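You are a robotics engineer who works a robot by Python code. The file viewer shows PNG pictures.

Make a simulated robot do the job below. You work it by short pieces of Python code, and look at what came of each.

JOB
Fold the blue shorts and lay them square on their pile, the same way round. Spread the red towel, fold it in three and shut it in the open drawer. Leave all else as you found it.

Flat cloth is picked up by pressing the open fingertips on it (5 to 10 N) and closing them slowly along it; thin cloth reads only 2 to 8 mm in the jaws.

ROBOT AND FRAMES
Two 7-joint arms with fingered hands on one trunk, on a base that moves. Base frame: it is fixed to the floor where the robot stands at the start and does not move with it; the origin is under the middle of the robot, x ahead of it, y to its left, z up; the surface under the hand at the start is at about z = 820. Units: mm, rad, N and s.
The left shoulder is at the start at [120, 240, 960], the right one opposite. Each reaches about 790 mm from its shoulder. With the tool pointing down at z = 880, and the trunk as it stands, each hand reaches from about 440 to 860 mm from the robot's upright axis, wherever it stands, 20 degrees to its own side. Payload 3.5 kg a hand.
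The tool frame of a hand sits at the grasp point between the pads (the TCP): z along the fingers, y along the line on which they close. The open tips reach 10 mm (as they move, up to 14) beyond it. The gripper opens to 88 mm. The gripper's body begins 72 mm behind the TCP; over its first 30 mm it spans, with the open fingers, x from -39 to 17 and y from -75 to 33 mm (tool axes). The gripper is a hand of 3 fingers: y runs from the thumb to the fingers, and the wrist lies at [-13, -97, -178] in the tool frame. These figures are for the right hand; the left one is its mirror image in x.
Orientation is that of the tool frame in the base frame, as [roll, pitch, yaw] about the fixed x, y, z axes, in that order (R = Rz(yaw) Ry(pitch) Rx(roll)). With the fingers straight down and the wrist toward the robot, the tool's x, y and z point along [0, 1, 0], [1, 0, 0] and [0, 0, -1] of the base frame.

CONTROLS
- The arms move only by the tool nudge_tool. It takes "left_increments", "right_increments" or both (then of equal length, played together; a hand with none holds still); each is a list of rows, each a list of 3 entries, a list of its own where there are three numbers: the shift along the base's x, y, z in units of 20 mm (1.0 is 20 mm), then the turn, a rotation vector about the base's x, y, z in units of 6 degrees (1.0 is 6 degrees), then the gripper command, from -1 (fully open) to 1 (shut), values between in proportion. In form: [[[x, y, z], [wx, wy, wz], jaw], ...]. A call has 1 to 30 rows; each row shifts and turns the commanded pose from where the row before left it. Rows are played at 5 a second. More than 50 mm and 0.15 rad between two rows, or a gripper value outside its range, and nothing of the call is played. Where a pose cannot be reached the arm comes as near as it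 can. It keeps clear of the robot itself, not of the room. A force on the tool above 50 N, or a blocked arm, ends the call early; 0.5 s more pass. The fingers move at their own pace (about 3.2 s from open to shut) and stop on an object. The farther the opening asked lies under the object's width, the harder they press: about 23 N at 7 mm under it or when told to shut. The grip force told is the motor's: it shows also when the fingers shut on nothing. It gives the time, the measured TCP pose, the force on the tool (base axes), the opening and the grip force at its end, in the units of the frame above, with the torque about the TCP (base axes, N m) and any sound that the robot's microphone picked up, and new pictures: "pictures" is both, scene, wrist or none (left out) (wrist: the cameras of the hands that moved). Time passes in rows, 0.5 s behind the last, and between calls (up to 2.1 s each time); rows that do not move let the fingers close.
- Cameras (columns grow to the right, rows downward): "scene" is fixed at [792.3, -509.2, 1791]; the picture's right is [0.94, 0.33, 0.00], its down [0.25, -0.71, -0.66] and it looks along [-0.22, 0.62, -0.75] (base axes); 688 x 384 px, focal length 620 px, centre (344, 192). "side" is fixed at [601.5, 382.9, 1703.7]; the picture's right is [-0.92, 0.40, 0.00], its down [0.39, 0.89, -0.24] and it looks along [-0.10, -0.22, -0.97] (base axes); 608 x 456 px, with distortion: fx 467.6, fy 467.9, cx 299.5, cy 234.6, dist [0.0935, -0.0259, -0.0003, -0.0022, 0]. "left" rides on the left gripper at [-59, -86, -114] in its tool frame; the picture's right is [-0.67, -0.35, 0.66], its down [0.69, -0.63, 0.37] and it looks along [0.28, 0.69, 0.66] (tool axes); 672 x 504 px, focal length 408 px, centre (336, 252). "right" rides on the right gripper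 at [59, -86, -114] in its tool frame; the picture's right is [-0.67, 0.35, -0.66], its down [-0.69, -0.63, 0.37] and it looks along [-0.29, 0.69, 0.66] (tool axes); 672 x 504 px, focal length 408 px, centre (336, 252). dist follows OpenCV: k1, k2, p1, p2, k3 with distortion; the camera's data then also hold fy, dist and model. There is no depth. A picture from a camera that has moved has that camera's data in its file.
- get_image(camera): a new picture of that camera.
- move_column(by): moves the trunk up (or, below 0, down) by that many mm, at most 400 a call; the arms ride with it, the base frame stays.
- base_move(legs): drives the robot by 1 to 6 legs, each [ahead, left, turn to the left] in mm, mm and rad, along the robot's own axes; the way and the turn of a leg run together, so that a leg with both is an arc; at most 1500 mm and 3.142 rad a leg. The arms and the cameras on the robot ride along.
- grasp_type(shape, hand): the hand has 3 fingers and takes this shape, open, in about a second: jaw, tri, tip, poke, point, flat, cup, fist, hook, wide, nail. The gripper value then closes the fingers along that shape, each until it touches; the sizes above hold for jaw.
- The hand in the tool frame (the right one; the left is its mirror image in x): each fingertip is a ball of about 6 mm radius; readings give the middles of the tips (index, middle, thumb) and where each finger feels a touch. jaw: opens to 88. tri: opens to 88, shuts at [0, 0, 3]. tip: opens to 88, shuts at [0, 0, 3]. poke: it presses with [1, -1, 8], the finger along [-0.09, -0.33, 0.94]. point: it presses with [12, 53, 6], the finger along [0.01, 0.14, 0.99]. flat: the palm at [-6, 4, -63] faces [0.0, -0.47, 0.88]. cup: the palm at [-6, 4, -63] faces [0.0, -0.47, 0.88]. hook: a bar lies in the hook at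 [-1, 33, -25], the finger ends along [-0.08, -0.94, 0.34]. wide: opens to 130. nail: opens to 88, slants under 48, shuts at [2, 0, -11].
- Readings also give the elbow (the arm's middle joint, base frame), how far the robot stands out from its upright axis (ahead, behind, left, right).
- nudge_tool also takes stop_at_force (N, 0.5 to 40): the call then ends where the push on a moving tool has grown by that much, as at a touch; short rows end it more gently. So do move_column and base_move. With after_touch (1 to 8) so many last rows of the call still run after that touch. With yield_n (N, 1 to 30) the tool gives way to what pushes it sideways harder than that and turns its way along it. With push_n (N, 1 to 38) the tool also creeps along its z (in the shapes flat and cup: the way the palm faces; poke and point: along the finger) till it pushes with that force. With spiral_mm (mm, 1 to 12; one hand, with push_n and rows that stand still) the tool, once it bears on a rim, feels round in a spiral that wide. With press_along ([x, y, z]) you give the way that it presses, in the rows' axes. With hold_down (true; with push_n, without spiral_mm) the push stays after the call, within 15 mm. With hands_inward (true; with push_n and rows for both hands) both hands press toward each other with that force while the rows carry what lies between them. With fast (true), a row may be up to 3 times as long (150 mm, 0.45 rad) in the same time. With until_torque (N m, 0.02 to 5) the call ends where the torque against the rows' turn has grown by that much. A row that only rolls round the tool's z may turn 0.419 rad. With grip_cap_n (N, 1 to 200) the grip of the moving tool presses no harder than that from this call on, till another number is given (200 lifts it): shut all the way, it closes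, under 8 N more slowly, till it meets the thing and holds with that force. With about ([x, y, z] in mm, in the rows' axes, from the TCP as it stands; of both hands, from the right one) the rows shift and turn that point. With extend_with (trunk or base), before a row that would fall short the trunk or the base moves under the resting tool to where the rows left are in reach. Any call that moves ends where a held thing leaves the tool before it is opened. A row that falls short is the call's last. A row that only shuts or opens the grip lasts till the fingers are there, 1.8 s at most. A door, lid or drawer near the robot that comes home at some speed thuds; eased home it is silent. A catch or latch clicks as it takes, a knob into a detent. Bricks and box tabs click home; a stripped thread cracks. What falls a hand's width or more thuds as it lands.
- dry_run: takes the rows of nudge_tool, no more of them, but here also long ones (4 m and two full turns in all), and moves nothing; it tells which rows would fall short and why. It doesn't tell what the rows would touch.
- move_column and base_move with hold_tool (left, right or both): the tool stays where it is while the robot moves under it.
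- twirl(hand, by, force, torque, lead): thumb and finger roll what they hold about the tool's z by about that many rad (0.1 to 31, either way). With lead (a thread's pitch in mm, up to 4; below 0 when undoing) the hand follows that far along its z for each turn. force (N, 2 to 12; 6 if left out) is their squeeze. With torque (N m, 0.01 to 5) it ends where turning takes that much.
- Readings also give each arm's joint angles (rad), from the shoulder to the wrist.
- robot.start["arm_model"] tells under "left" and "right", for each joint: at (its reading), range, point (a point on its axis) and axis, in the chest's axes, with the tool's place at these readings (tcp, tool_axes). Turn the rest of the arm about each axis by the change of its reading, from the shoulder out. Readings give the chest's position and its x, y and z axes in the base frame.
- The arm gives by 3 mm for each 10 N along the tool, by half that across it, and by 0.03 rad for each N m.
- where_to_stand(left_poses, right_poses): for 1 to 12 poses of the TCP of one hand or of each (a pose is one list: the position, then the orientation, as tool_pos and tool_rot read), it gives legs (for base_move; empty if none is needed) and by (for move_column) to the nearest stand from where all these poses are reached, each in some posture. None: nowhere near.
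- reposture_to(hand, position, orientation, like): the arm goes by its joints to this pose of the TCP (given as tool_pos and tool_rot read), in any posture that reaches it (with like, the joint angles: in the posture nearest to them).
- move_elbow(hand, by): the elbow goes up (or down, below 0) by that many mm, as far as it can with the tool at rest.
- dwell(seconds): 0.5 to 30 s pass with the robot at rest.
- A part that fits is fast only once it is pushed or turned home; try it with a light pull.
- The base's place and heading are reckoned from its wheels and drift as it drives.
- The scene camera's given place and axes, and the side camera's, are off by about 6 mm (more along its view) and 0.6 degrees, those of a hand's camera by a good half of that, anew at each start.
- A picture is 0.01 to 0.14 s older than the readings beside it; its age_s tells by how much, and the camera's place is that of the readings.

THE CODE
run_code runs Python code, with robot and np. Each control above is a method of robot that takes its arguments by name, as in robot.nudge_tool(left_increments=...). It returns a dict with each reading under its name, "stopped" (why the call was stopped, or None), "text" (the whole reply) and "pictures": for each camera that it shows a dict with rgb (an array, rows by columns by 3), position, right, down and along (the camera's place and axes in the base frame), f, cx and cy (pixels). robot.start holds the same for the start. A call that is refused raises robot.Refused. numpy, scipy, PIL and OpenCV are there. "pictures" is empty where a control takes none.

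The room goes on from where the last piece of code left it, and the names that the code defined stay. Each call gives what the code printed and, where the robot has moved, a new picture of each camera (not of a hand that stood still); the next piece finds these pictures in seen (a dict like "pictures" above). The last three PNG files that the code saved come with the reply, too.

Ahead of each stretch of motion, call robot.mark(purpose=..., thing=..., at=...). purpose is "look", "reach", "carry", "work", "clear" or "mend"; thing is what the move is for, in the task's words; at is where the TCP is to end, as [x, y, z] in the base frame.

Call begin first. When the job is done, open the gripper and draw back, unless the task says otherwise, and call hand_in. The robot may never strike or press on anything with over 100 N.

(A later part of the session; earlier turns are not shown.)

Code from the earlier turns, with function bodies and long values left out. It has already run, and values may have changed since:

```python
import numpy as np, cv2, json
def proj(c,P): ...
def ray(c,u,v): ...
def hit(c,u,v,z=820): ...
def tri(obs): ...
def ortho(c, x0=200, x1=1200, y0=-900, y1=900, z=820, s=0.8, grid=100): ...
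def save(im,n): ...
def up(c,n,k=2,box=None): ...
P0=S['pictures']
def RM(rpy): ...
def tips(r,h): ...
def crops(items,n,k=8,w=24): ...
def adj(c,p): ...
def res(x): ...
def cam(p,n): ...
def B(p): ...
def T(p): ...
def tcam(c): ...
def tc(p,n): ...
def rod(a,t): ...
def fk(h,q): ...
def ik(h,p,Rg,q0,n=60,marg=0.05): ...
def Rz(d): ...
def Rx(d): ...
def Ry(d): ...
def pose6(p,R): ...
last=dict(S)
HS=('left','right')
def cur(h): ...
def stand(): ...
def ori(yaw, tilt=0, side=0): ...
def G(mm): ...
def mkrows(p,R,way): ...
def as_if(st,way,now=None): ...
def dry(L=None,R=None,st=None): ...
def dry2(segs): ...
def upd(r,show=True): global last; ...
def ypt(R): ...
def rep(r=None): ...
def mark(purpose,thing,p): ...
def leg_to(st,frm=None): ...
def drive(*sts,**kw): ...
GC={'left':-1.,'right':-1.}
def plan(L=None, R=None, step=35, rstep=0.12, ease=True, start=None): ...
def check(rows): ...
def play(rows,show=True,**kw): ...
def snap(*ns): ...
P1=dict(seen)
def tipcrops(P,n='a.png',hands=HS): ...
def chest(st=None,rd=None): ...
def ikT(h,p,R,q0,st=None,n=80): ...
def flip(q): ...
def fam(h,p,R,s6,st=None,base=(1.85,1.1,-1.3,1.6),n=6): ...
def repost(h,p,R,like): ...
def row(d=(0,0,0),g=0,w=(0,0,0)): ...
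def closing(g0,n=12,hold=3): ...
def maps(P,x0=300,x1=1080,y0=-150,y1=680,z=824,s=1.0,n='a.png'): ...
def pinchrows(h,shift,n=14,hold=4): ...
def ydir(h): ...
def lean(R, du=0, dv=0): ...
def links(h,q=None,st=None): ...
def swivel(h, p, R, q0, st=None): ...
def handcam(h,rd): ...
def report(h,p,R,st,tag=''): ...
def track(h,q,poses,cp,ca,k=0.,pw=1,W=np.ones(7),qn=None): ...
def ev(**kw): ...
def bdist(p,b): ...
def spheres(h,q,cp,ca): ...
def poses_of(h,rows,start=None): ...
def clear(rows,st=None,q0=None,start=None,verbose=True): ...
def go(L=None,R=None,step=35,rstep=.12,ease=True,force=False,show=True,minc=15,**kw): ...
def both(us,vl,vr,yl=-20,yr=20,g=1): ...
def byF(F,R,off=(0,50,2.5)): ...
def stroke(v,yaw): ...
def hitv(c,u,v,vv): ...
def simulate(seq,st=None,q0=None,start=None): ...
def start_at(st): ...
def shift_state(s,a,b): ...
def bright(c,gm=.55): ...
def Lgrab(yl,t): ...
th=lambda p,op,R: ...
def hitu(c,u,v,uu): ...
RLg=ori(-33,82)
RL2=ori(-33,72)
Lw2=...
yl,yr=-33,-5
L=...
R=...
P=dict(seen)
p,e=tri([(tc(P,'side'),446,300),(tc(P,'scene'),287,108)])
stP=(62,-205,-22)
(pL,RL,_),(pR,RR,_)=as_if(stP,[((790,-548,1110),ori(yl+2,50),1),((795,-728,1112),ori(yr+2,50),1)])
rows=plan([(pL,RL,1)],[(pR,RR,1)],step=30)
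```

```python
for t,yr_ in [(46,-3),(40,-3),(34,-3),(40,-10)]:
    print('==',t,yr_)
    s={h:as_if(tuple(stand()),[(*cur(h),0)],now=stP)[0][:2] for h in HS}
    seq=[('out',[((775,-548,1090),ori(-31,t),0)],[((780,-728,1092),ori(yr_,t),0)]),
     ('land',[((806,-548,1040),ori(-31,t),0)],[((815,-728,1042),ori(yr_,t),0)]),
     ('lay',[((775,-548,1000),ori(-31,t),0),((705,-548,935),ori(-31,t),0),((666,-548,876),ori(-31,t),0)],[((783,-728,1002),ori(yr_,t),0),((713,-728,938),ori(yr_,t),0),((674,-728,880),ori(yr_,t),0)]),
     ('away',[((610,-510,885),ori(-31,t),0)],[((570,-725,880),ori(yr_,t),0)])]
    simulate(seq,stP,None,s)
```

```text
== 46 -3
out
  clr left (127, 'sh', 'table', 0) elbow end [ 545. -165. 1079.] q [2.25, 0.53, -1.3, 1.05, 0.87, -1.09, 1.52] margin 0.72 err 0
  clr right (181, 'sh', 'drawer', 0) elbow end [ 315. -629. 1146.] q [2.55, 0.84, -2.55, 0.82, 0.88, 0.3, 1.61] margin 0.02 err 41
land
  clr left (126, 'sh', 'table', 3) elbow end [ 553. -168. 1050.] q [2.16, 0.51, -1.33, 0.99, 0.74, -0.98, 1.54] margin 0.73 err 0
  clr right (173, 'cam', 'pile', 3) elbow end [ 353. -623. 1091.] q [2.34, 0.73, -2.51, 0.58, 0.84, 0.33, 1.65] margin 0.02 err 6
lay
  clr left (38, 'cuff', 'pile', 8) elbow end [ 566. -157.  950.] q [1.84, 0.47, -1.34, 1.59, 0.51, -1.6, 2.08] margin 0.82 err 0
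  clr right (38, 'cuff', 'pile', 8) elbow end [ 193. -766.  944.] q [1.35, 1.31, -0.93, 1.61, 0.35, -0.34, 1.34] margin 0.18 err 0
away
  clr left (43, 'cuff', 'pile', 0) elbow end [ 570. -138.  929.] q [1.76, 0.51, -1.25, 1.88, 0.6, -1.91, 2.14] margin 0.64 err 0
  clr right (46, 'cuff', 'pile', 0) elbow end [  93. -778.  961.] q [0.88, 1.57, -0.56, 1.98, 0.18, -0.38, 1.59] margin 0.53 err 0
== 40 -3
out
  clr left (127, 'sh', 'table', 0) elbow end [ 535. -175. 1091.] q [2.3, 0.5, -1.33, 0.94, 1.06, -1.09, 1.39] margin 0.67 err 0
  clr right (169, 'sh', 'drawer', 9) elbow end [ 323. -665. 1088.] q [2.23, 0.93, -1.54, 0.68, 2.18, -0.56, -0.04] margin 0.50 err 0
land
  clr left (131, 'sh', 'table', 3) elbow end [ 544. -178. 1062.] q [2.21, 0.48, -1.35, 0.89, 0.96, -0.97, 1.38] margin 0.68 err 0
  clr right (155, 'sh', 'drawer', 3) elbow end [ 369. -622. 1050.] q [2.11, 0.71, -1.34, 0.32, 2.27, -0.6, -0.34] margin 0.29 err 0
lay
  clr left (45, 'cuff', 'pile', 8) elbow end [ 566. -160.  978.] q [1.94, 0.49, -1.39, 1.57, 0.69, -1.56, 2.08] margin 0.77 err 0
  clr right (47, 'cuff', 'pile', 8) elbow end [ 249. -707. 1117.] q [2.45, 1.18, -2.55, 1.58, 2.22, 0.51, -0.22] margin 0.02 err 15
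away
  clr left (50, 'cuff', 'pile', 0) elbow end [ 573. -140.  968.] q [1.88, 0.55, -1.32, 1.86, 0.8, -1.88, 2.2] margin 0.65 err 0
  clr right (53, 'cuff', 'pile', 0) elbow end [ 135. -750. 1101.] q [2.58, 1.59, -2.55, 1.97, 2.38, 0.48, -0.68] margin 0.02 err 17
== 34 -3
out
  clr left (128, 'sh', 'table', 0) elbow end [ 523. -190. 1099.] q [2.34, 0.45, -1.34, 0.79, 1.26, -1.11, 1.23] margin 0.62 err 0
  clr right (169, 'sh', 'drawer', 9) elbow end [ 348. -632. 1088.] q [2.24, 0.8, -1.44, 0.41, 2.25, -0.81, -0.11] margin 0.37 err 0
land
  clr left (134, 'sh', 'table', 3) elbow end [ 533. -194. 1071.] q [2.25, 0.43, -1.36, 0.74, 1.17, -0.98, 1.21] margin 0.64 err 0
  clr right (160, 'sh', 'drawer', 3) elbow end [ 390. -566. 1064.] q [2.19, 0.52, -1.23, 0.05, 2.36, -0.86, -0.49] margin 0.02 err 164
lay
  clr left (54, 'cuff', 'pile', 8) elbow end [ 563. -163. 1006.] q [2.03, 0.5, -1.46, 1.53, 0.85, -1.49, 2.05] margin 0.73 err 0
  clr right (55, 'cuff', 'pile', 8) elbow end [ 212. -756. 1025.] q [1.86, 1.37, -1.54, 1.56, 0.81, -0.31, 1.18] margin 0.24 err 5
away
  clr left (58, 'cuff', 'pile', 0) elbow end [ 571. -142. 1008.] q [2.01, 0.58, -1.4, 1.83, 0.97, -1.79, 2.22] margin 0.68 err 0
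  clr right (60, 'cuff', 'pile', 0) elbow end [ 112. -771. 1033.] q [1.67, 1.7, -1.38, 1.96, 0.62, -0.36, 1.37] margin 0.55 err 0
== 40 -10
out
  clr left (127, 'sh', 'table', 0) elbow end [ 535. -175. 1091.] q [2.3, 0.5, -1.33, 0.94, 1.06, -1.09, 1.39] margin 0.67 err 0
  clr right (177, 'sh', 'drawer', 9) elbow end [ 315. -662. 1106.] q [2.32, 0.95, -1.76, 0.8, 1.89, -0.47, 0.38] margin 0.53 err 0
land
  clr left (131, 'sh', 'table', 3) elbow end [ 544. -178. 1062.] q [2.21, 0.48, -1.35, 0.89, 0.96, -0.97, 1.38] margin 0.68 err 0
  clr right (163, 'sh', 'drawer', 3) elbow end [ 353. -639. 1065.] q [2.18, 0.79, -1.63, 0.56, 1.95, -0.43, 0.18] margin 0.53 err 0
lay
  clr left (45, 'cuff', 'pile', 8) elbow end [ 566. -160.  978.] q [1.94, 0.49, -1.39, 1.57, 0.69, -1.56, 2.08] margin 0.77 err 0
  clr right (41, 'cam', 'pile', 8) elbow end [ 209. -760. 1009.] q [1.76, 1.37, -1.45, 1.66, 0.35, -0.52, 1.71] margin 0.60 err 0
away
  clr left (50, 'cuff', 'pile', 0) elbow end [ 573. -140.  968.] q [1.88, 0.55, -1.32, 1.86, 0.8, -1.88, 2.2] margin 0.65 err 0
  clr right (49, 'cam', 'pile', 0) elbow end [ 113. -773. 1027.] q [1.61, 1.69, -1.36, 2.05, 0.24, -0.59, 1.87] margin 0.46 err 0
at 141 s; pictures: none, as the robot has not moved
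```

```python
for t,t2,yr_ in [(54,46,-13),(52,44,-17),(58,46,-10)]:
    print('==',t,yr_)
    s={h:as_if(tuple(stand()),[(*cur(h),0)],now=stP)[0][:2] for h in HS}
    seq=[('out',[((775,-548,1090),ori(-31,48),0)],[((780,-728,1092),ori(yr_,t),0)]),
     ('land',[((806,-548,1040),ori(-31,48),0)],[((815,-728,1042),ori(yr_,t),0)]),
     ('lay',[((775,-548,1000),ori(-31,46),0),((705,-548,935),ori(-31,45),0),((666,-548,876),ori(-31,44),0)],[((783,-728,1002),ori(yr_,t-2),0),((713,-728,938),ori(yr_,t2+2),0),((674,-728,880),ori(yr_,t2),0)]),
     ('away',[((610,-510,885),ori(-31,42),0)],[((570,-715,880),ori(yr_,t2),0)])]
    simulate(seq,stP,None,s)
```

```text
== 54 -13
out
  clr left (127, 'sh', 'table', 0) elbow end [ 548. -163. 1075.] q [2.23, 0.54, -1.29, 1.08, 0.8, -1.09, 1.56] margin 0.73 err 0
  clr right (174, 'sh', 'drawer', 9) elbow end [ 295. -686. 1097.] q [2.28, 1.05, -1.78, 1.06, 0.57, -0.33, 1.61] margin 0.57 err 0
land
  clr left (125, 'sh', 'table', 3) elbow end [ 555. -165. 1046.] q [2.14, 0.52, -1.32, 1.01, 0.68, -0.98, 1.58] margin 0.75 err 0
  clr right (150, 'wrist', 'pile', 3) elbow end [ 330. -672. 1054.] q [2.11, 0.92, -1.63, 0.88, 0.4, -0.28, 1.65] margin 0.71 err 0
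lay
  clr left (40, 'cuff', 'pile', 8) elbow end [ 566. -157.  951.] q [1.85, 0.47, -1.32, 1.58, 0.55, -1.59, 2.05] margin 0.84 err 0
  clr right (29, 'cam', 'pile', 8) elbow end [ 208. -762.  994.] q [1.67, 1.36, -1.38, 1.7, 0.12, -0.66, 1.95] margin 0.81 err 0
away
  clr left (46, 'cuff', 'pile', 0) elbow end [ 571. -139.  935.] q [1.77, 0.51, -1.22, 1.87, 0.69, -1.91, 2.11] margin 0.65 err 0
  clr right (38, 'cam', 'pile', 0) elbow end [ 117. -774. 1017.] q [1.52, 1.67, -1.32, 2.12, 0.06, -0.79, 2.1] margin 0.40 err 0
== 52 -17
out
  clr left (127, 'sh', 'table', 0) elbow end [ 548. -163. 1075.] q [2.23, 0.54, -1.29, 1.08, 0.8, -1.09, 1.56] margin 0.73 err 0
  clr right (177, 'sh', 'drawer', 9) elbow end [ 299. -678. 1105.] q [2.32, 1.02, -1.82, 1.07, 0.71, -0.44, 1.58] margin 0.57 err 0
land
  clr left (125, 'sh', 'table', 3) elbow end [ 555. -165. 1046.] q [2.14, 0.52, -1.32, 1.01, 0.68, -0.98, 1.58] margin 0.75 err 0
  clr right (157, 'wrist', 'pile', 3) elbow end [ 334. -664. 1065.] q [2.17, 0.89, -1.71, 0.88, 0.55, -0.38, 1.63] margin 0.67 err 0
lay
  clr left (40, 'cuff', 'pile', 8) elbow end [ 566. -157.  951.] q [1.85, 0.47, -1.32, 1.58, 0.55, -1.59, 2.05] margin 0.84 err 0
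  clr right (28, 'cam', 'pile', 8) elbow end [ 217. -757. 1011.] q [1.79, 1.35, -1.52, 1.72, 0.24, -0.77, 1.99] margin 0.80 err 0
away
  clr left (46, 'cuff', 'pile', 0) elbow end [ 571. -139.  935.] q [1.77, 0.51, -1.22, 1.87, 0.69, -1.91, 2.11] margin 0.65 err 0
  clr right (35, 'cam', 'pile', 0) elbow end [ 127. -772. 1027.] q [1.69, 1.65, -1.48, 2.14, 0.2, -0.9, 2.1] margin 0.37 err 0
== 58 -10
out
  clr left (127, 'sh', 'table', 0) elbow end [ 548. -163. 1075.] q [2.23, 0.54, -1.29, 1.08, 0.8, -1.09, 1.56] margin 0.73 err 0
  clr right (166, 'sh', 'drawer', 9) elbow end [ 293. -697. 1077.] q [2.18, 1.07, -1.63, 1.08, 0.3, -0.28, 1.75] margin 0.57 err 0
land
  clr left (125, 'sh', 'table', 3) elbow end [ 555. -165. 1046.] q [2.14, 0.52, -1.32, 1.01, 0.68, -0.98, 1.58] margin 0.75 err 0
  clr right (136, 'wrist', 'pile', 3) elbow end [ 328. -681. 1031.] q [2.01, 0.93, -1.44, 0.88, 0.1, -0.22, 1.76] margin 0.81 err 0
lay
  clr left (40, 'cuff', 'pile', 8) elbow end [ 566. -157.  951.] q [1.85, 0.47, -1.32, 1.58, 0.55, -1.59, 2.05] margin 0.84 err 0
  clr right (33, 'cam', 'pile', 8) elbow end [ 204. -763.  991.] q [1.64, 1.37, -1.35, 1.68, 0.07, -0.56, 1.93] margin 0.83 err 0
away
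  clr left (46, 'cuff', 'pile', 0) elbow end [ 571. -139.  935.] q [1.77, 0.51, -1.22, 1.87, 0.69, -1.91, 2.11] margin 0.65 err 0
  clr right (42, 'cam', 'pile', 0) elbow end [ 112. -775. 1015.] q [1.47, 1.68, -1.26, 2.09, -0.0, -0.68, 2.09] margin 0.42 err 0
at 141 s; pictures: none, as the robot has not moved
```

```python
(pL,RL,_),(pR,RR,_)=as_if(stP,[((775,-548,1090),ori(-31,48),1),((780,-728,1092),ori(-13,54),1)])
r=go([(pL,RL,1)],[(pR,RR,1)],step=32)
r=drive(stP)
```

```text
t 144.8 stopped: None stand [-339.3  566.8  -19.4] chest [-435.4, 409.6, 975.3]
  left [ 388.6  256.5 1090.6] [-28.5  47.9  -0.1] F [-0.2 -2.6 -2.7] gap 3.6 grip 22.7 q [2.25, 0.55, -1.33, 1.09, 0.82, -1.09, 1.58]
  right [ 401.4   77.6 1093.4] [-10.6  54.1   0.3] F [ 0.5 -2.1 -0.3] gap 7.5 grip 22.6 q [2.3, 1.05, -1.8, 1.08, 0.55, -0.34, 1.67]
  > left joints allow a turn about the tool's z of: [0.524, -0.698]
  > right joints allow a turn about the tool's z of: [1.396, -0.873]
  > stops so far: 1
t 150.1 stopped: None stand [  79.  -211.6  -21.7] chest [236.3, -169.6, 975.4]
  left [ 792.6 -552.5 1090.7] [-30.7  47.9  -0.1] F [ 0.9 -1.8 -1.4] gap 3.6 grip 23.6 q [2.25, 0.55, -1.33, 1.09, 0.82, -1.09, 1.58]
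  right [ 798.9 -732.  1093.2] [-12.9  54.1   0.2] F [ 1.8 -0.7 -1.9] gap 7.4 grip 22.3 q [2.3, 1.05, -1.8, 1.08, 0.55, -0.34, 1.67]
  > stops so far: 1
at 150 s; pictures: scene, right, left, side
```

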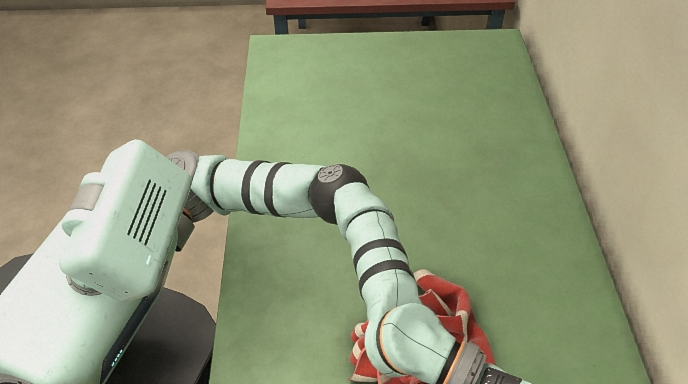

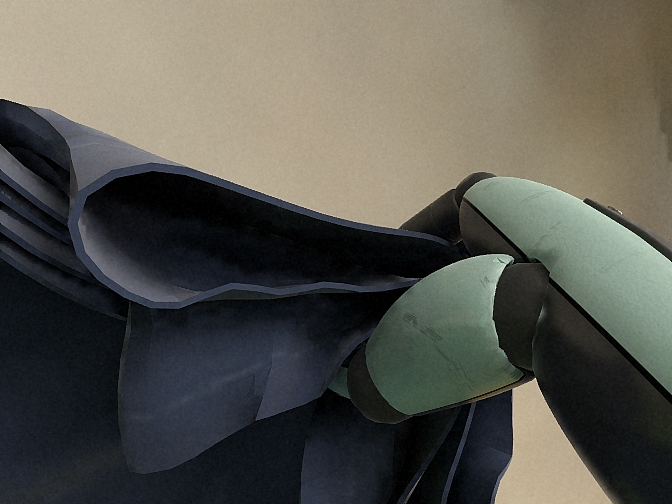

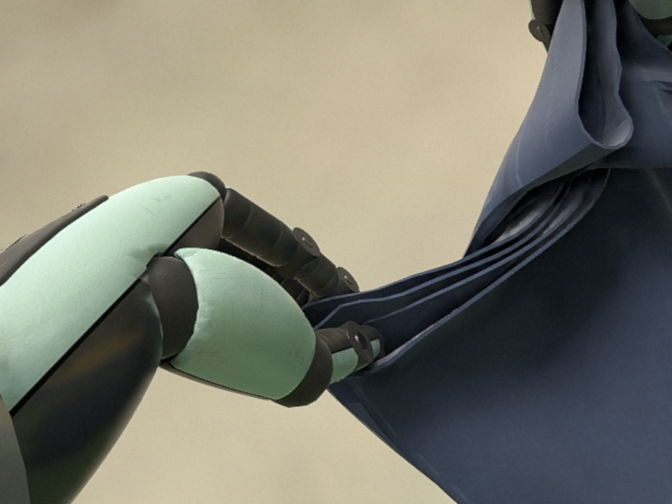

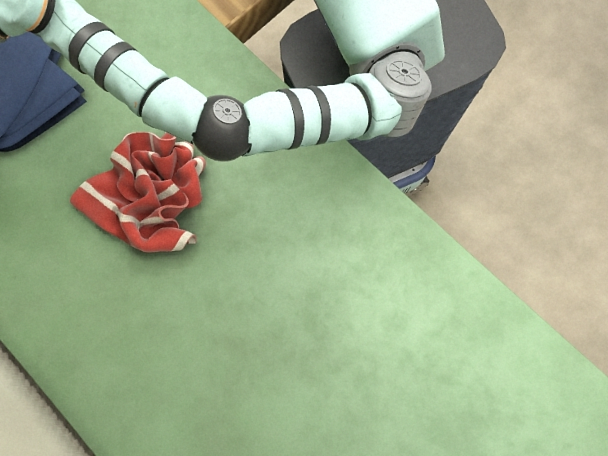

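```python
P=dict(seen); cs,cd=tc(P,'scene'),tc(P,'side')
crops([(cs,330,173,[(330,173)]),(cd,227,110,[(227,110)]),(cs,183,160,[(183,160)]),(cd,403,71,[(403,71)])],'a.png',k=8,w=24)
def axes(h):
    cp,ca=chest(); _,_,Ps,As=fk(h,last[h+'_joint angles']); return cp+Ps@ca.T,As@ca.T
Ps,As=axes('left')
for j,a_,b_ in [(3,(330,173),(227,110)),(1,(183,160),(403,71))]:
    p,e=tri([(cs,*a_),(cd,*b_)]); d=p-Ps[j]; print(j,p.round(),np.round(e,1),'along',round(d@As[j]),'perp',(d-(d@As[j])*As[j]).round(1),As[j].round(2))
```

```text
3 [ 549. -153. 1125.] [1.3 1.3] along -47 perp [ 1.4  7.2 -0.5] [ 0.3  -0.13 -0.95]
1 [ 303.  -47. 1056.] [7. 7.] along 66 perp [27.  11.4 11.9] [-0.37 -0.1   0.92]
at 150 s; pictures: a.png
```

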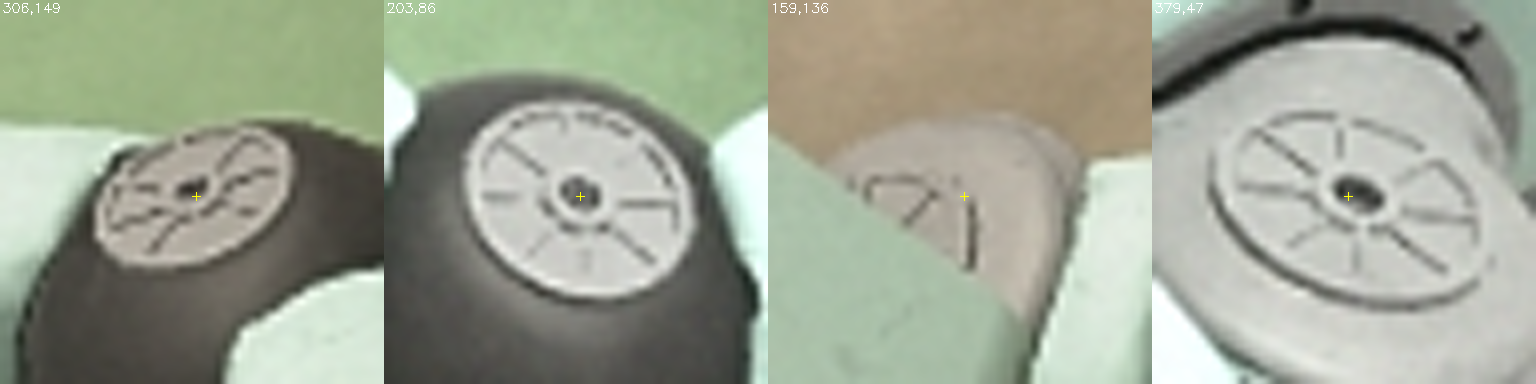

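```python
vl,vr=-556,-737
L=[((814,vl,1060),ori(-31,48),1),((815,vl,1034),ori(-31,48),1),((780,vl,1010),ori(-31,47),1),((722,vl,960),ori(-31,46),1),((684,vl,910),ori(-31,45),1)]
R=[((827,vr,1062),ori(-13,54),1),((828,vr,1036),ori(-13,54),1),((793,vr,1012),ori(-13,53),1),((735,vr,962),ori(-13,50),1),((697,vr,913),ori(-13,47),1)]
rows=plan(L,R,step=14); print(check(rows)); clear(rows)
r=go(L,R,step=14)
```

```text
(True, 'every row is in reach')
  clr left (59, 'cuff', 'pile', 19) elbow end [ 582. -164.  972.] q [1.9, 0.49, -1.3, 1.59, 0.6, -1.59, 2.02] margin 0.73 err 0
  clr right (44, 'cam', 'pile', 19) elbow end [ 227. -768. 1010.] q [1.75, 1.37, -1.41, 1.69, 0.2, -0.64, 1.9] margin 0.68 err 0
t 155.5 stopped: None stand [  78.9 -211.6  -21.7] chest [236.0, -169.8, 975.3]
  left [ 683.6 -555.9  909.6] [-31.3  45.   -0.1] F [-0.7 -3.1 -0.5] gap 3.6 grip 23.0 q [1.95, 0.51, -1.36, 1.6, 0.63, -1.58, 2.08]
  right [ 697.1 -737.   913.1] [-12.7  47.1  -0.2] F [ 2.   1.2 -1.3] gap 7.2 grip 22.9 q [1.78, 1.38, -1.45, 1.7, 0.18, -0.64, 1.94]
  > left joints allow a turn about the tool's z of: [2.443, -1.222]
  > right joints allow a turn about the tool's z of: [1.396, -5.411]
  > stops so far: 1
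at 156 s; pictures: scene, right, left, side
```

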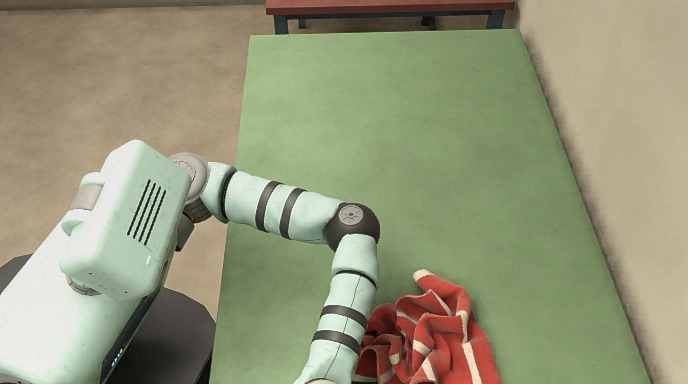

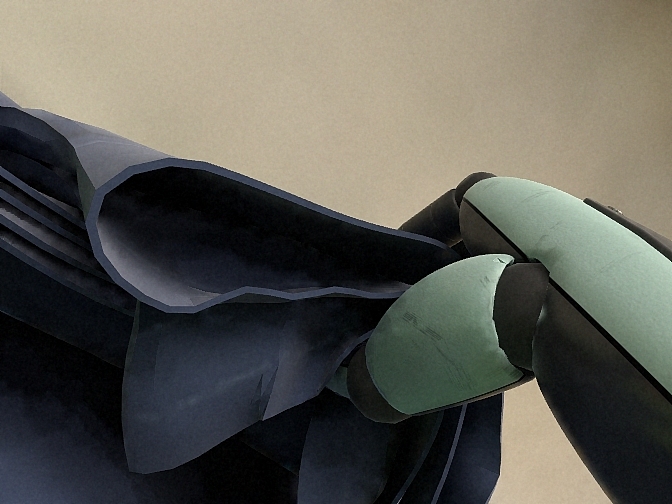

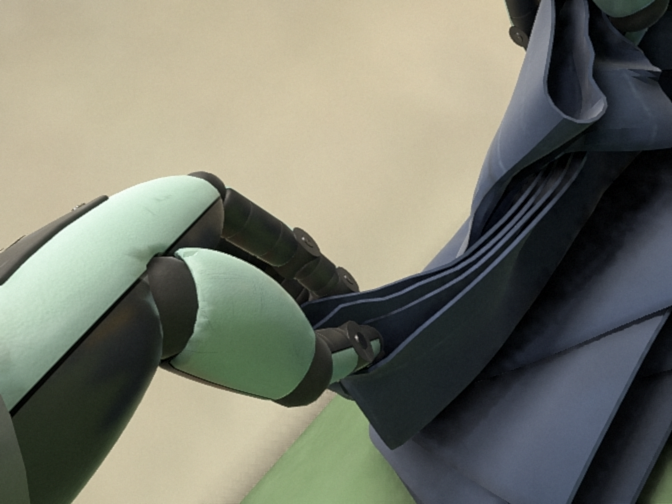

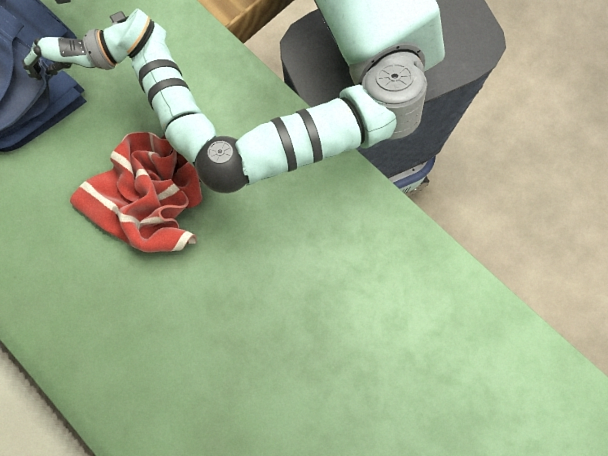

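```python
P=dict(seen); cd,cl=tc(P,'side'),tc(P,'left')
save(np.hstack([ortho(tc(P0,'side'),560,900,-760,-460,855,2.4,20),ortho(cd,560,900,-760,-460,860,2.4,20)]),'a.png')
up(bright(P['left']),'c.png',3,(230,130,672,504)); tipcrops(P,'b.png',('left',))
```

```text
Traceback (most recent call last):
  File "code90", line 4, in <module>
    up(bright(P['left']),'c.png',3,(230,130,672,504)); tipcrops(P,'b.png',('left',))
                                                       ~~~~~~~~^^^^^^^^^^^^^^^^^^^^^
  File "code13", line 9, in tipcrops
    crops(it,n)
    ~~~~~^^^^^^
  File "code3", line 11, in crops
    cr=cv2.resize(im[v0+60:v0+60+2*w,u0+60:u0+60+2*w],None,fx=k,fy=k,interpolation=cv2.INTER_CUBIC)
cv2.error: OpenCV(4.12.0) /io/opencv/modules/imgproc/src/resize.cpp:4208: error: (-215:Assertion failed) !ssize.empty() in function 'resize'
at 156 s; pictures: a.png, c.png
```

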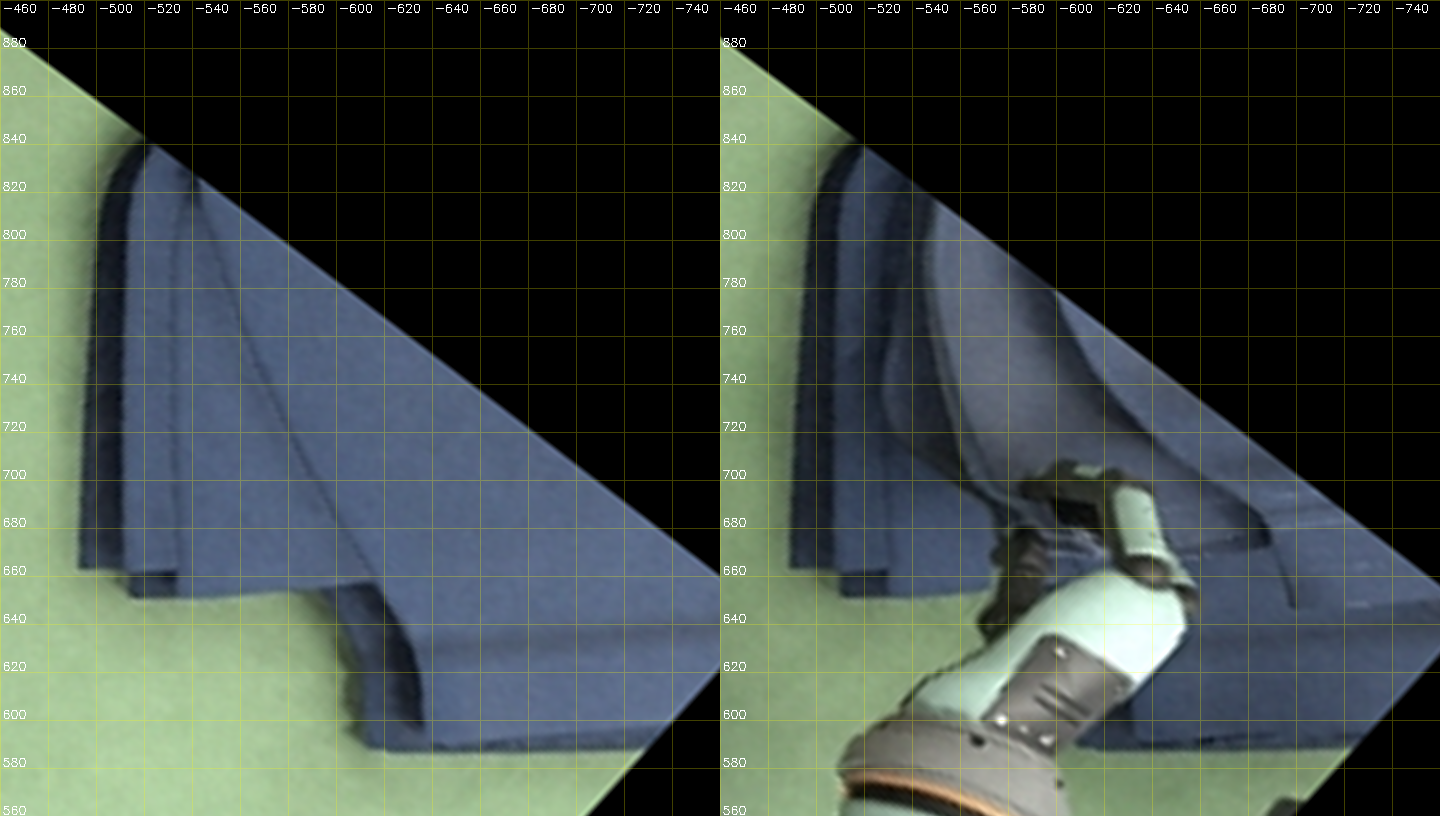

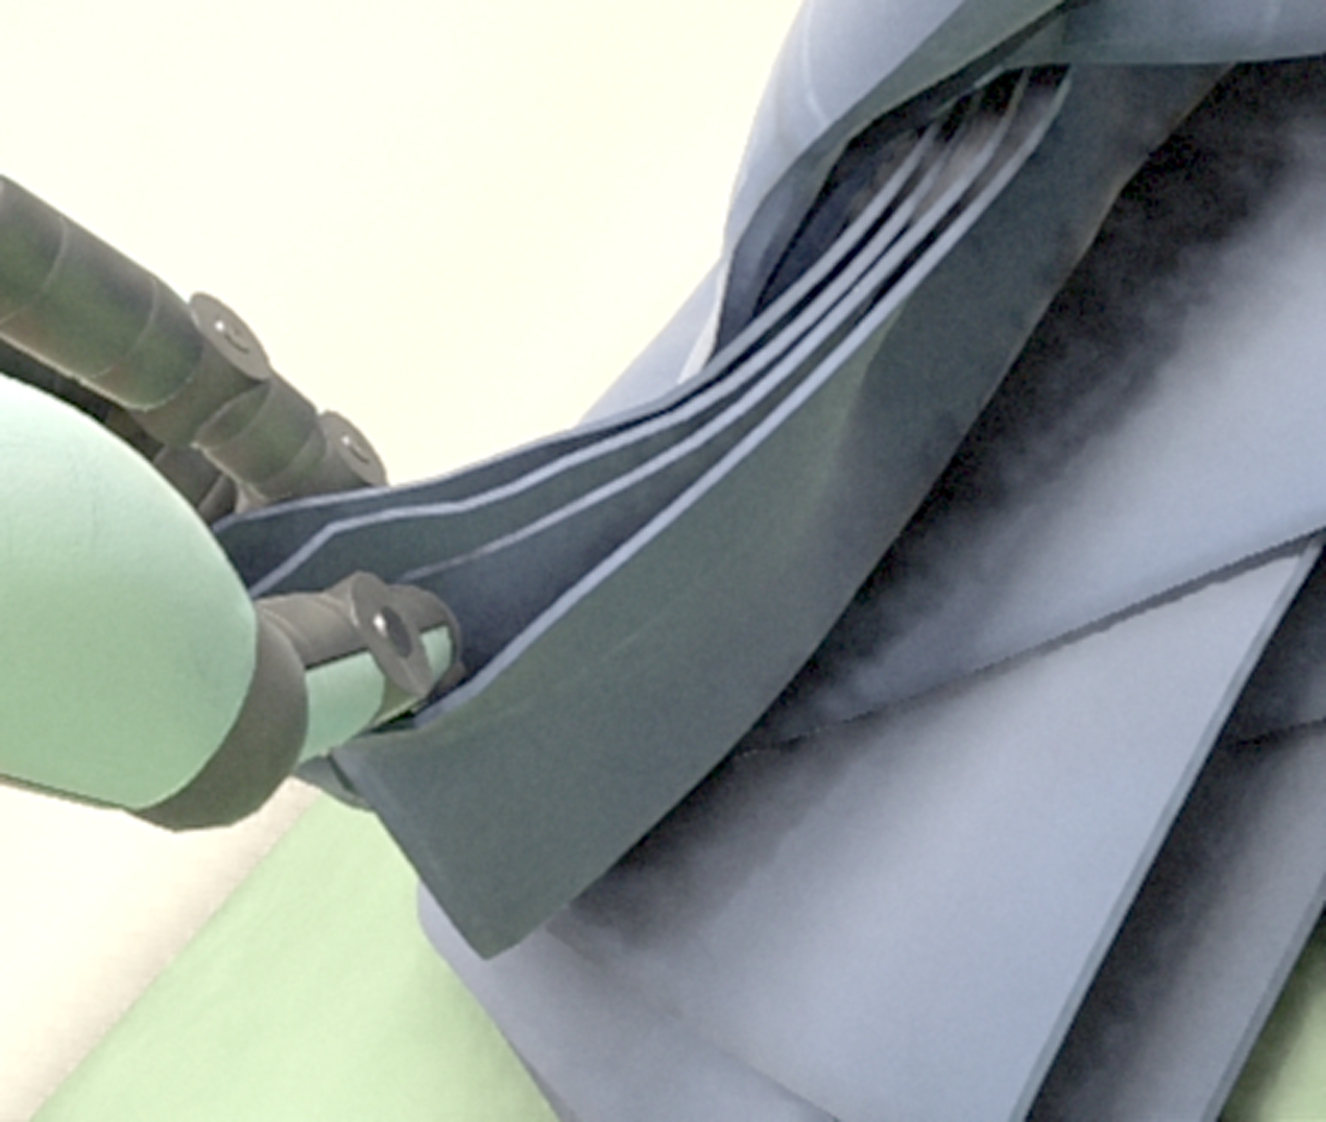

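```python
P=snap('scene','side','left','right')
for h in HS: print(h,cur(h)[0].round(1), GC[h])
print(stand())
up(P['side'],'a.png',2)
save(np.hstack([P['left']['rgb'],P['right']['rgb']]),'b.png')
save(ortho(tc(P,'side'),450,1000,-950,-350,865,1.6,50),'c.png')
```

```text
left [ 683.6 -555.9  909.6] 1.0
right [ 697.1 -737.   913.1] 1.0
[  78.88052871 -211.57472011  -21.65107046]
at 156 s; pictures: a.png, b.png, c.png
```

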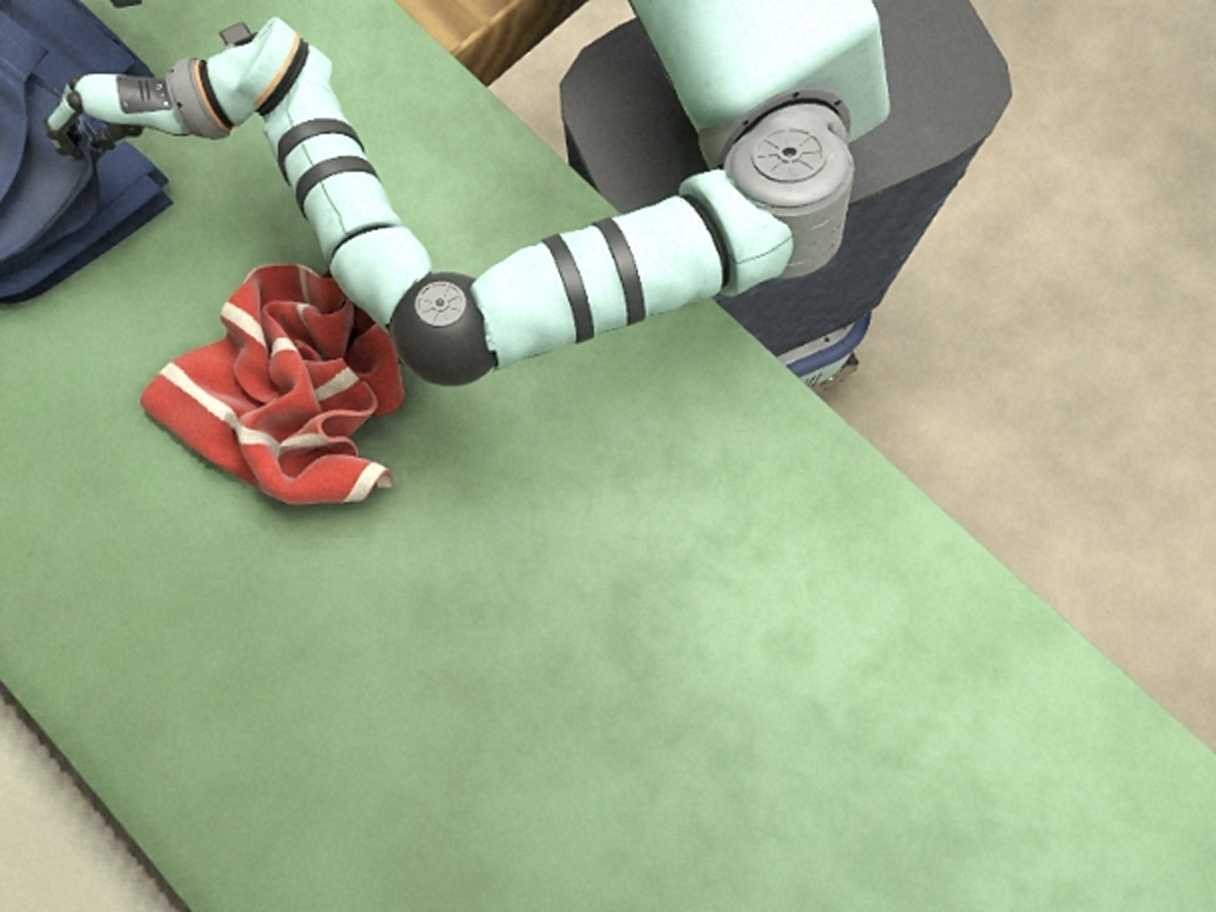

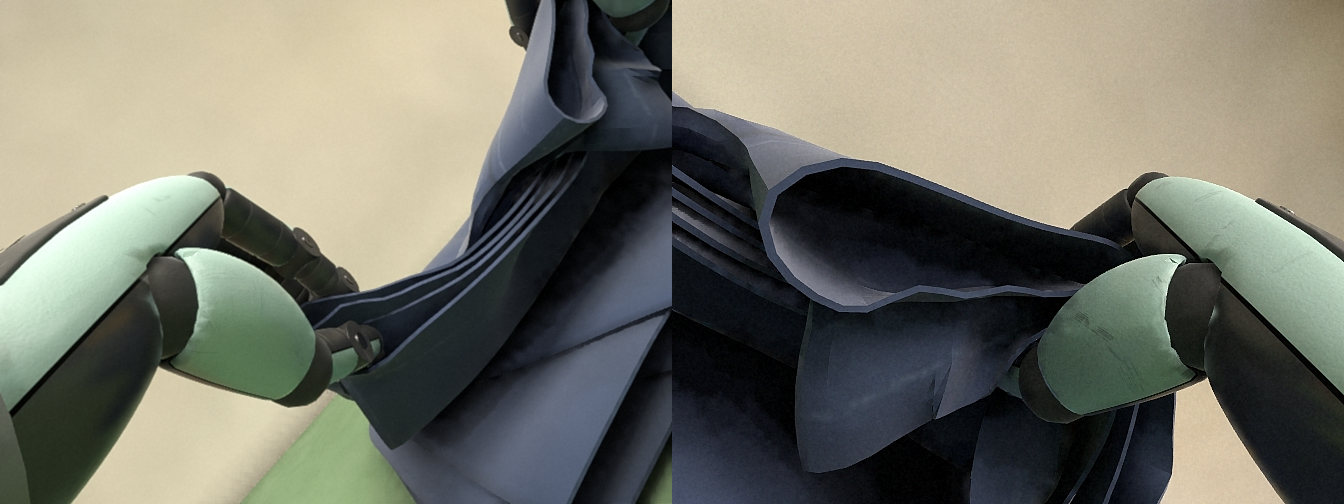

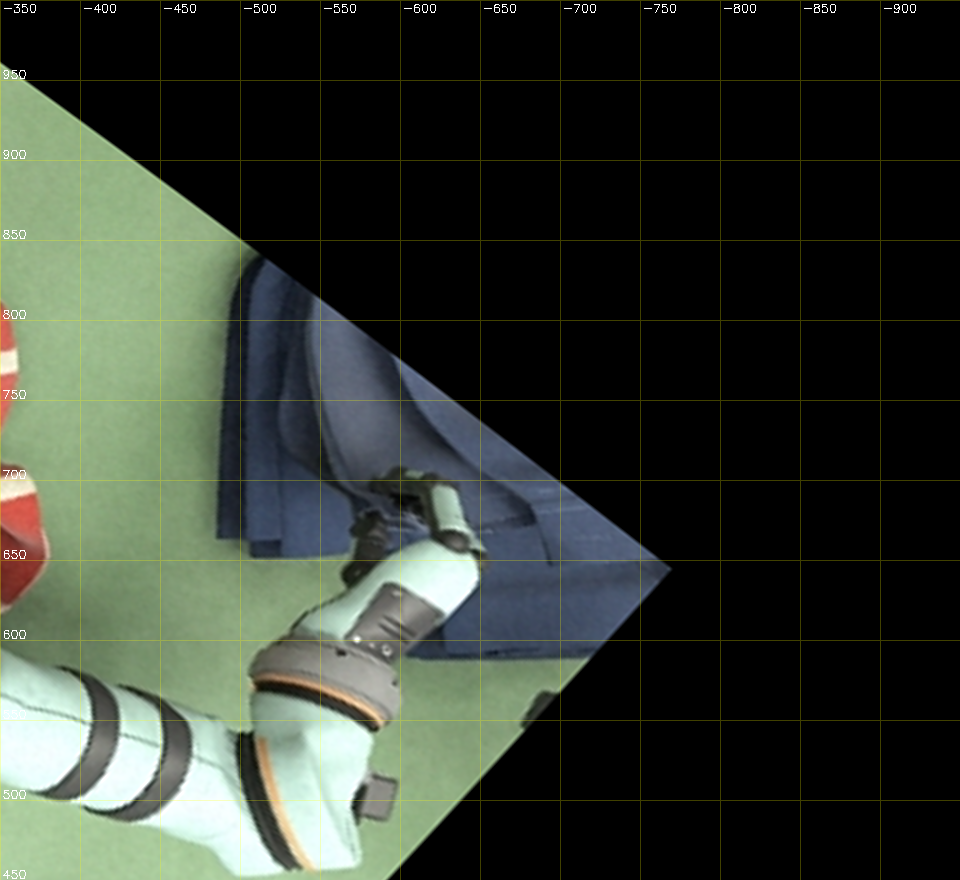

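```python
def gam(im,g=.55): return (255*(im/255.)**g).astype(np.uint8)
up(gam(P['left']['rgb']),'a.png',2)
up(gam(P['right']['rgb']),'b.png',2)
for h in HS:
    c=tc(P,h); print(h,np.round(c['position']),np.round(c['along'],2))
```

```text
left [ 533. -533.  930.] [ 0.97 -0.25  0.02]
right [ 571. -648.  927.] [ 0.87 -0.49  0.06]
at 156 s; pictures: a.png, b.png
```

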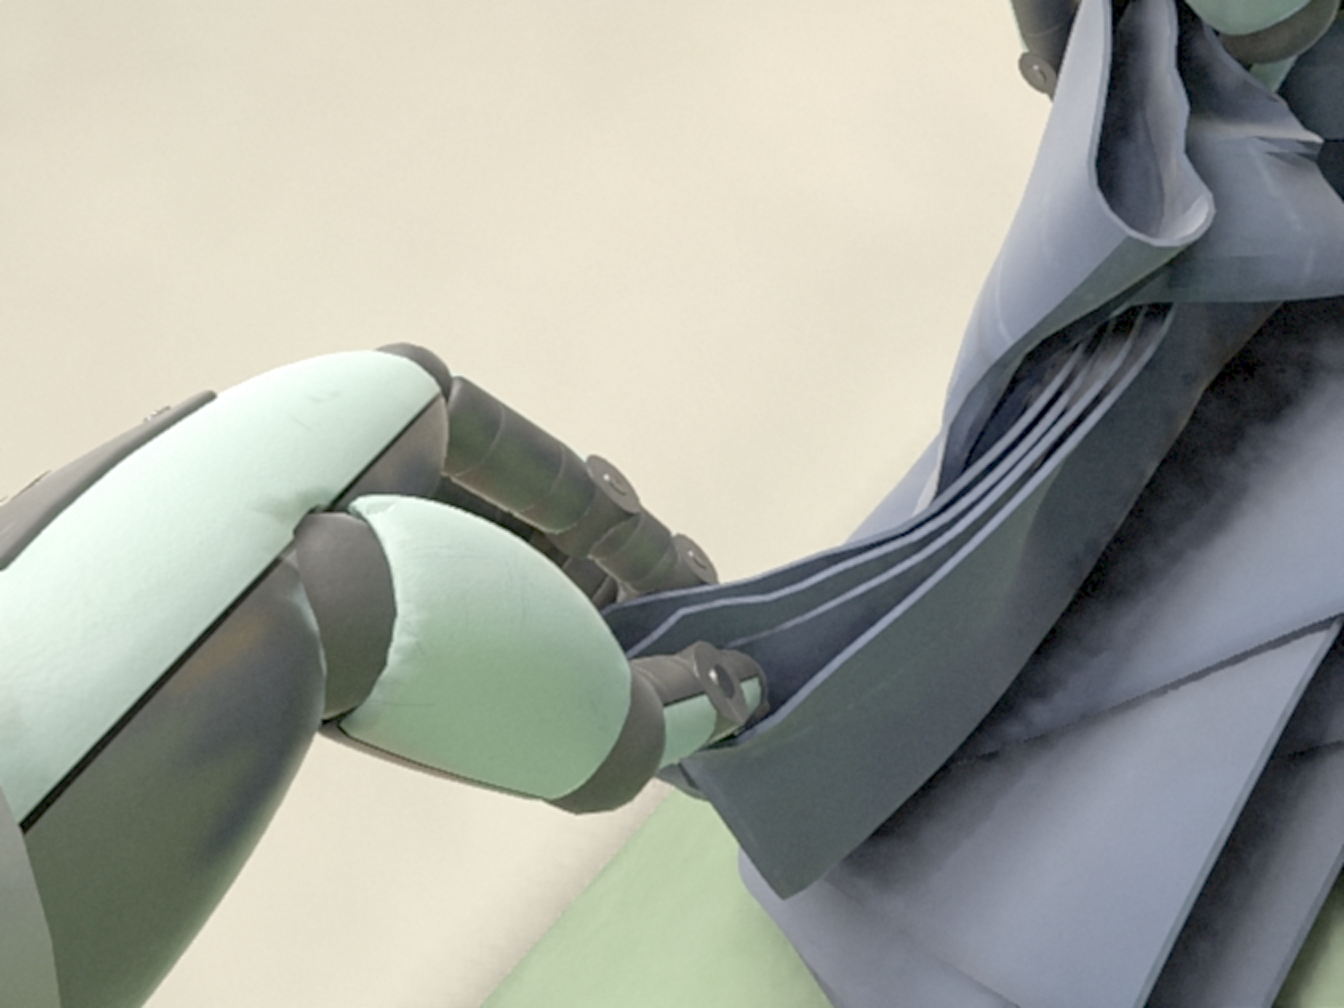

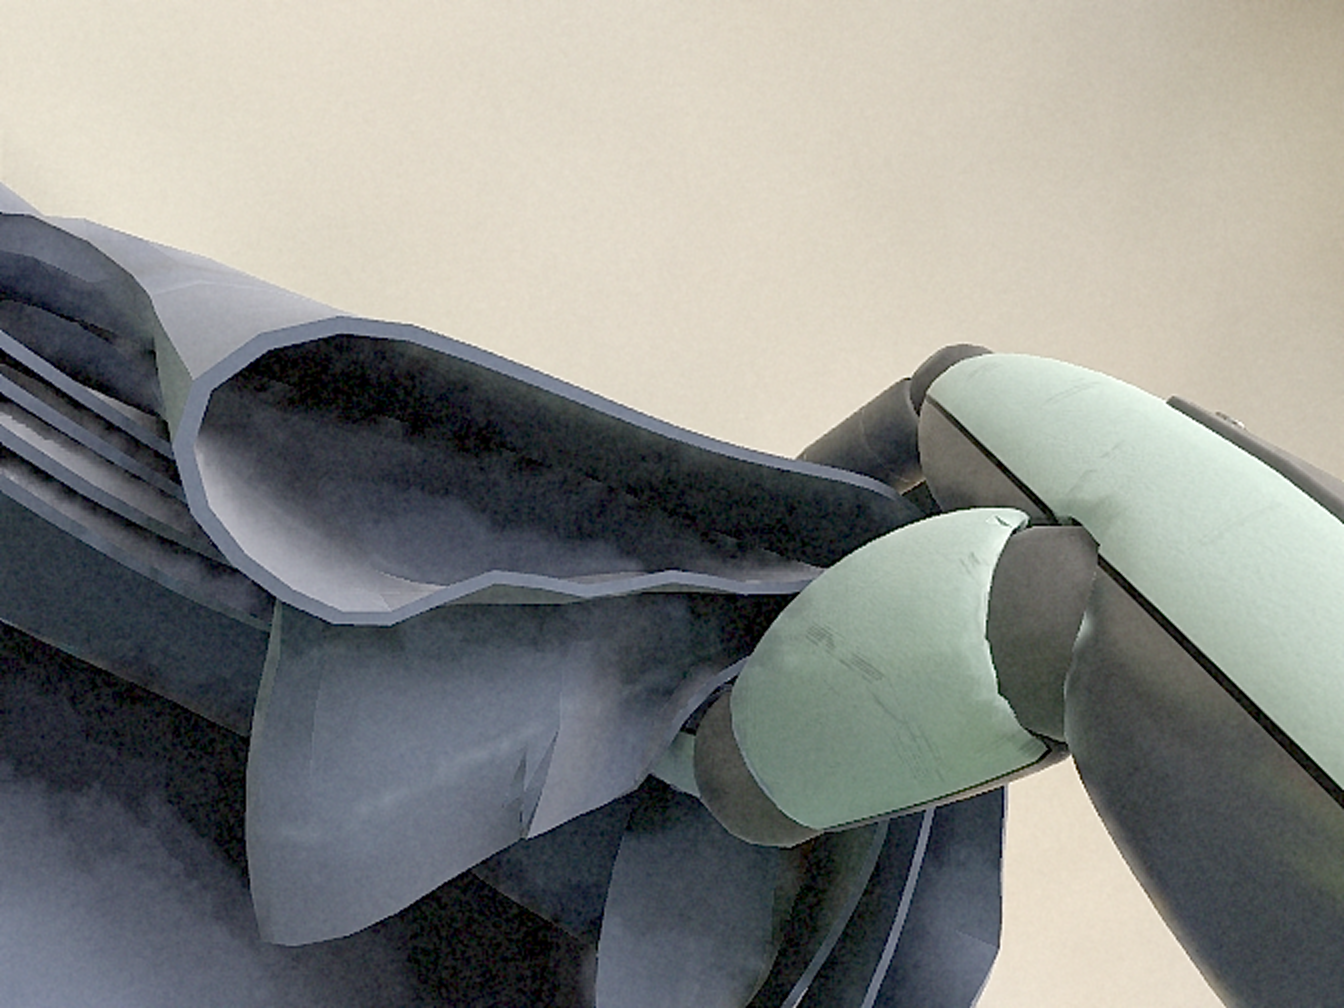

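```python
cl,cr=tc(P,'left'),tc(P,'right')
print('kink',tri([(cl,1322/2,140/2),(cr,525/2,838/2)]))
print('tube lower left',tri([(cl,1210/2,205/2),(cr,360/2,620/2)]))
print('tube left',tri([(cl,1150/2,245/2),(cr,190/2,440/2)]))
print('tube top',tri([(cl,1100/2,180/2),(cr,340/2,322/2)]))
print('flap edge top',tri([(cl,1165/2,303/2),(cr,272/2,620/2)]))
for uu in (630,645,660,675):
    print(uu,hitu(cr,275/2,943/2,uu).round(),hitu(cr,600/2,1000/2,uu).round())
for z in (850,855,860):
    print(z,'pile hems edge',hit(cl,1340/2,620/2,z).round(),hit(cl,1150/2,1000/2,z).round(),'waist side',hit(cl,950/2,762/2,z).round(),'far left',hit(cl,740/2,860/2,z).round(),hit(cl,830/2,1000/2,z).round())
print(last['left_fingertips'],last['right_fingertips'])
print([T(x).round() for x in tips(last,'left')],[T(x).round() for x in tips(last,'right')])
```

```text
kink (array([ 654.57309823, -713.26674723,  891.28323175]), [np.float64(1.2110844594626902), np.float64(1.2110844594625403)])
tube lower left (array([ 651.57738654, -677.01725599,  901.22648457]), [np.float64(0.1554733063412802), np.float64(0.1554733063412644)])
tube left (array([ 645.14117755, -653.72458721,  906.48498923]), [np.float64(0.3995836798138209), np.float64(0.399583679813884)])
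tube top (array([ 643.80264881, -654.91938852,  921.07157629]), [np.float64(1.1146968741546677), np.float64(1.1146968741547147)])
flap edge top (array([ 673.55867446, -676.74865195,  888.74043956]), [np.float64(0.9325902252252101), np.float64(0.9325902252251297)])
630 [ 630. -684.  883.] [ 630. -716.  891.]
645 [ 645. -693.  872.] [ 645. -733.  882.]
660 [ 660. -702.  860.] [ 660. -750.  873.]
675 [ 675. -711.  849.] [ 675. -767.  864.]
850 pile hems edge [ 637. -620.  850.] [ 629. -556.  850.] waist side [ 708. -582.  850.] far left [ 774. -536.  850.] [ 687. -529.  850.]
855 pile hems edge [ 630. -614.  855.] [ 623. -555.  855.] waist side [ 697. -579.  855.] far left [ 758. -536.  855.] [ 678. -529.  855.]
860 pile hems edge [ 624. -609.  860.] [ 617. -553.  860.] waist side [ 686. -576.  860.] far left [ 743. -535.  860.] [ 668. -529.  860.]
[[-4.2, 5.9, 3.3], [9.9, 7.8, 2.6], [-1.0, -4.6, 0.7]] [[1.2, 9.7, 2.1], [-10.2, 10.4, 3.4], [-0.7, -6.6, 0.6]]
[array([ 687., -563.,  911.]), array([ 695., -551.,  913.]), array([ 681., -555.,  906.])] [array([ 705., -738.,  919.]), array([ 704., -749.,  918.]), array([ 693., -737.,  908.])]
at 156 s; pictures: none, as the robot has not moved
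```

```python
for uu in (640,650,655,660,665,670):
    p=hitu(cr,275/2,943/2,uu); print(p.round(),(proj(cl,p)[0]*2).round())
for (x,y) in ((250,750),(248,830),(258,910)):
    for uu in (650,660,670,680):
        p=hitu(cr,x/2,y/2,uu); print((x,y),p.round(),(proj(cl,p)[0]*2).round())
# hems lower edge
for (x,y) in ((1170,310),(1060,470),(940,575),(790,715)):
    print('hem',x,y,[ (hitu(cl,x/2,y/2,uu).round().tolist(),(proj(cr,hitu(cl,x/2,y/2,uu))[0]*2).round().tolist()) for uu in (670,685,700)])
```

```text
[ 640. -690.  875.] [1410.  229.]
[ 650. -696.  868.] [1398.  265.]
[ 655. -699.  864.] [1393.  281.]
[ 660. -702.  860.] [1388.  296.]
[ 665. -705.  857.] [1384.  311.]
[ 670. -708.  853.] [1379.  324.]
(250, 750) [ 650. -678.  885.] [1286.  260.]
(250, 750) [ 660. -682.  880.] [1270.  292.]
(250, 750) [ 670. -686.  874.] [1255.  320.]
(250, 750) [ 680. -689.  869.] [1243.  344.]
(248, 830) [ 650. -684.  878.] [1330.  267.]
(248, 830) [ 660. -689.  871.] [1317.  299.]
(248, 830) [ 670. -693.  865.] [1305.  327.]
(248, 830) [ 680. -698.  859.] [1294.  352.]
(258, 910) [ 650. -691.  870.] [1377.  270.]
(258, 910) [ 660. -697.  863.] [1366.  302.]
(258, 910) [ 670. -702.  856.] [1357.  329.]
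(258, 910) [ 680. -708.  849.] [1348.  354.]
hem 1170 310 [([670.0, -672.0, 889.0], [245.0, 603.0]), ([685.0, -687.0, 885.0], [321.0, 643.0]), ([700.0, -703.0, 880.0], [374.0, 671.0])]
hem 1060 470 [([670.0, -627.0, 885.0], [-211.0, 348.0]), ([685.0, -638.0, 880.0], [-65.0, 426.0]), ([700.0, -648.0, 875.0], [32.0, 479.0])]
hem 940 575 [([670.0, -595.0, 890.0], [-687.0, -33.0]), ([685.0, -601.0, 885.0], [-444.0, 115.0]), ([700.0, -608.0, 881.0], [-288.0, 209.0])]
hem 790 715 [([670.0, -557.0, 893.0], [-1717.0, -827.0]), ([685.0, -560.0, 890.0], [-1195.0, -479.0]), ([700.0, -562.0, 886.0], [-890.0, -276.0])]
at 156 s; pictures: none, as the robot has not moved
```

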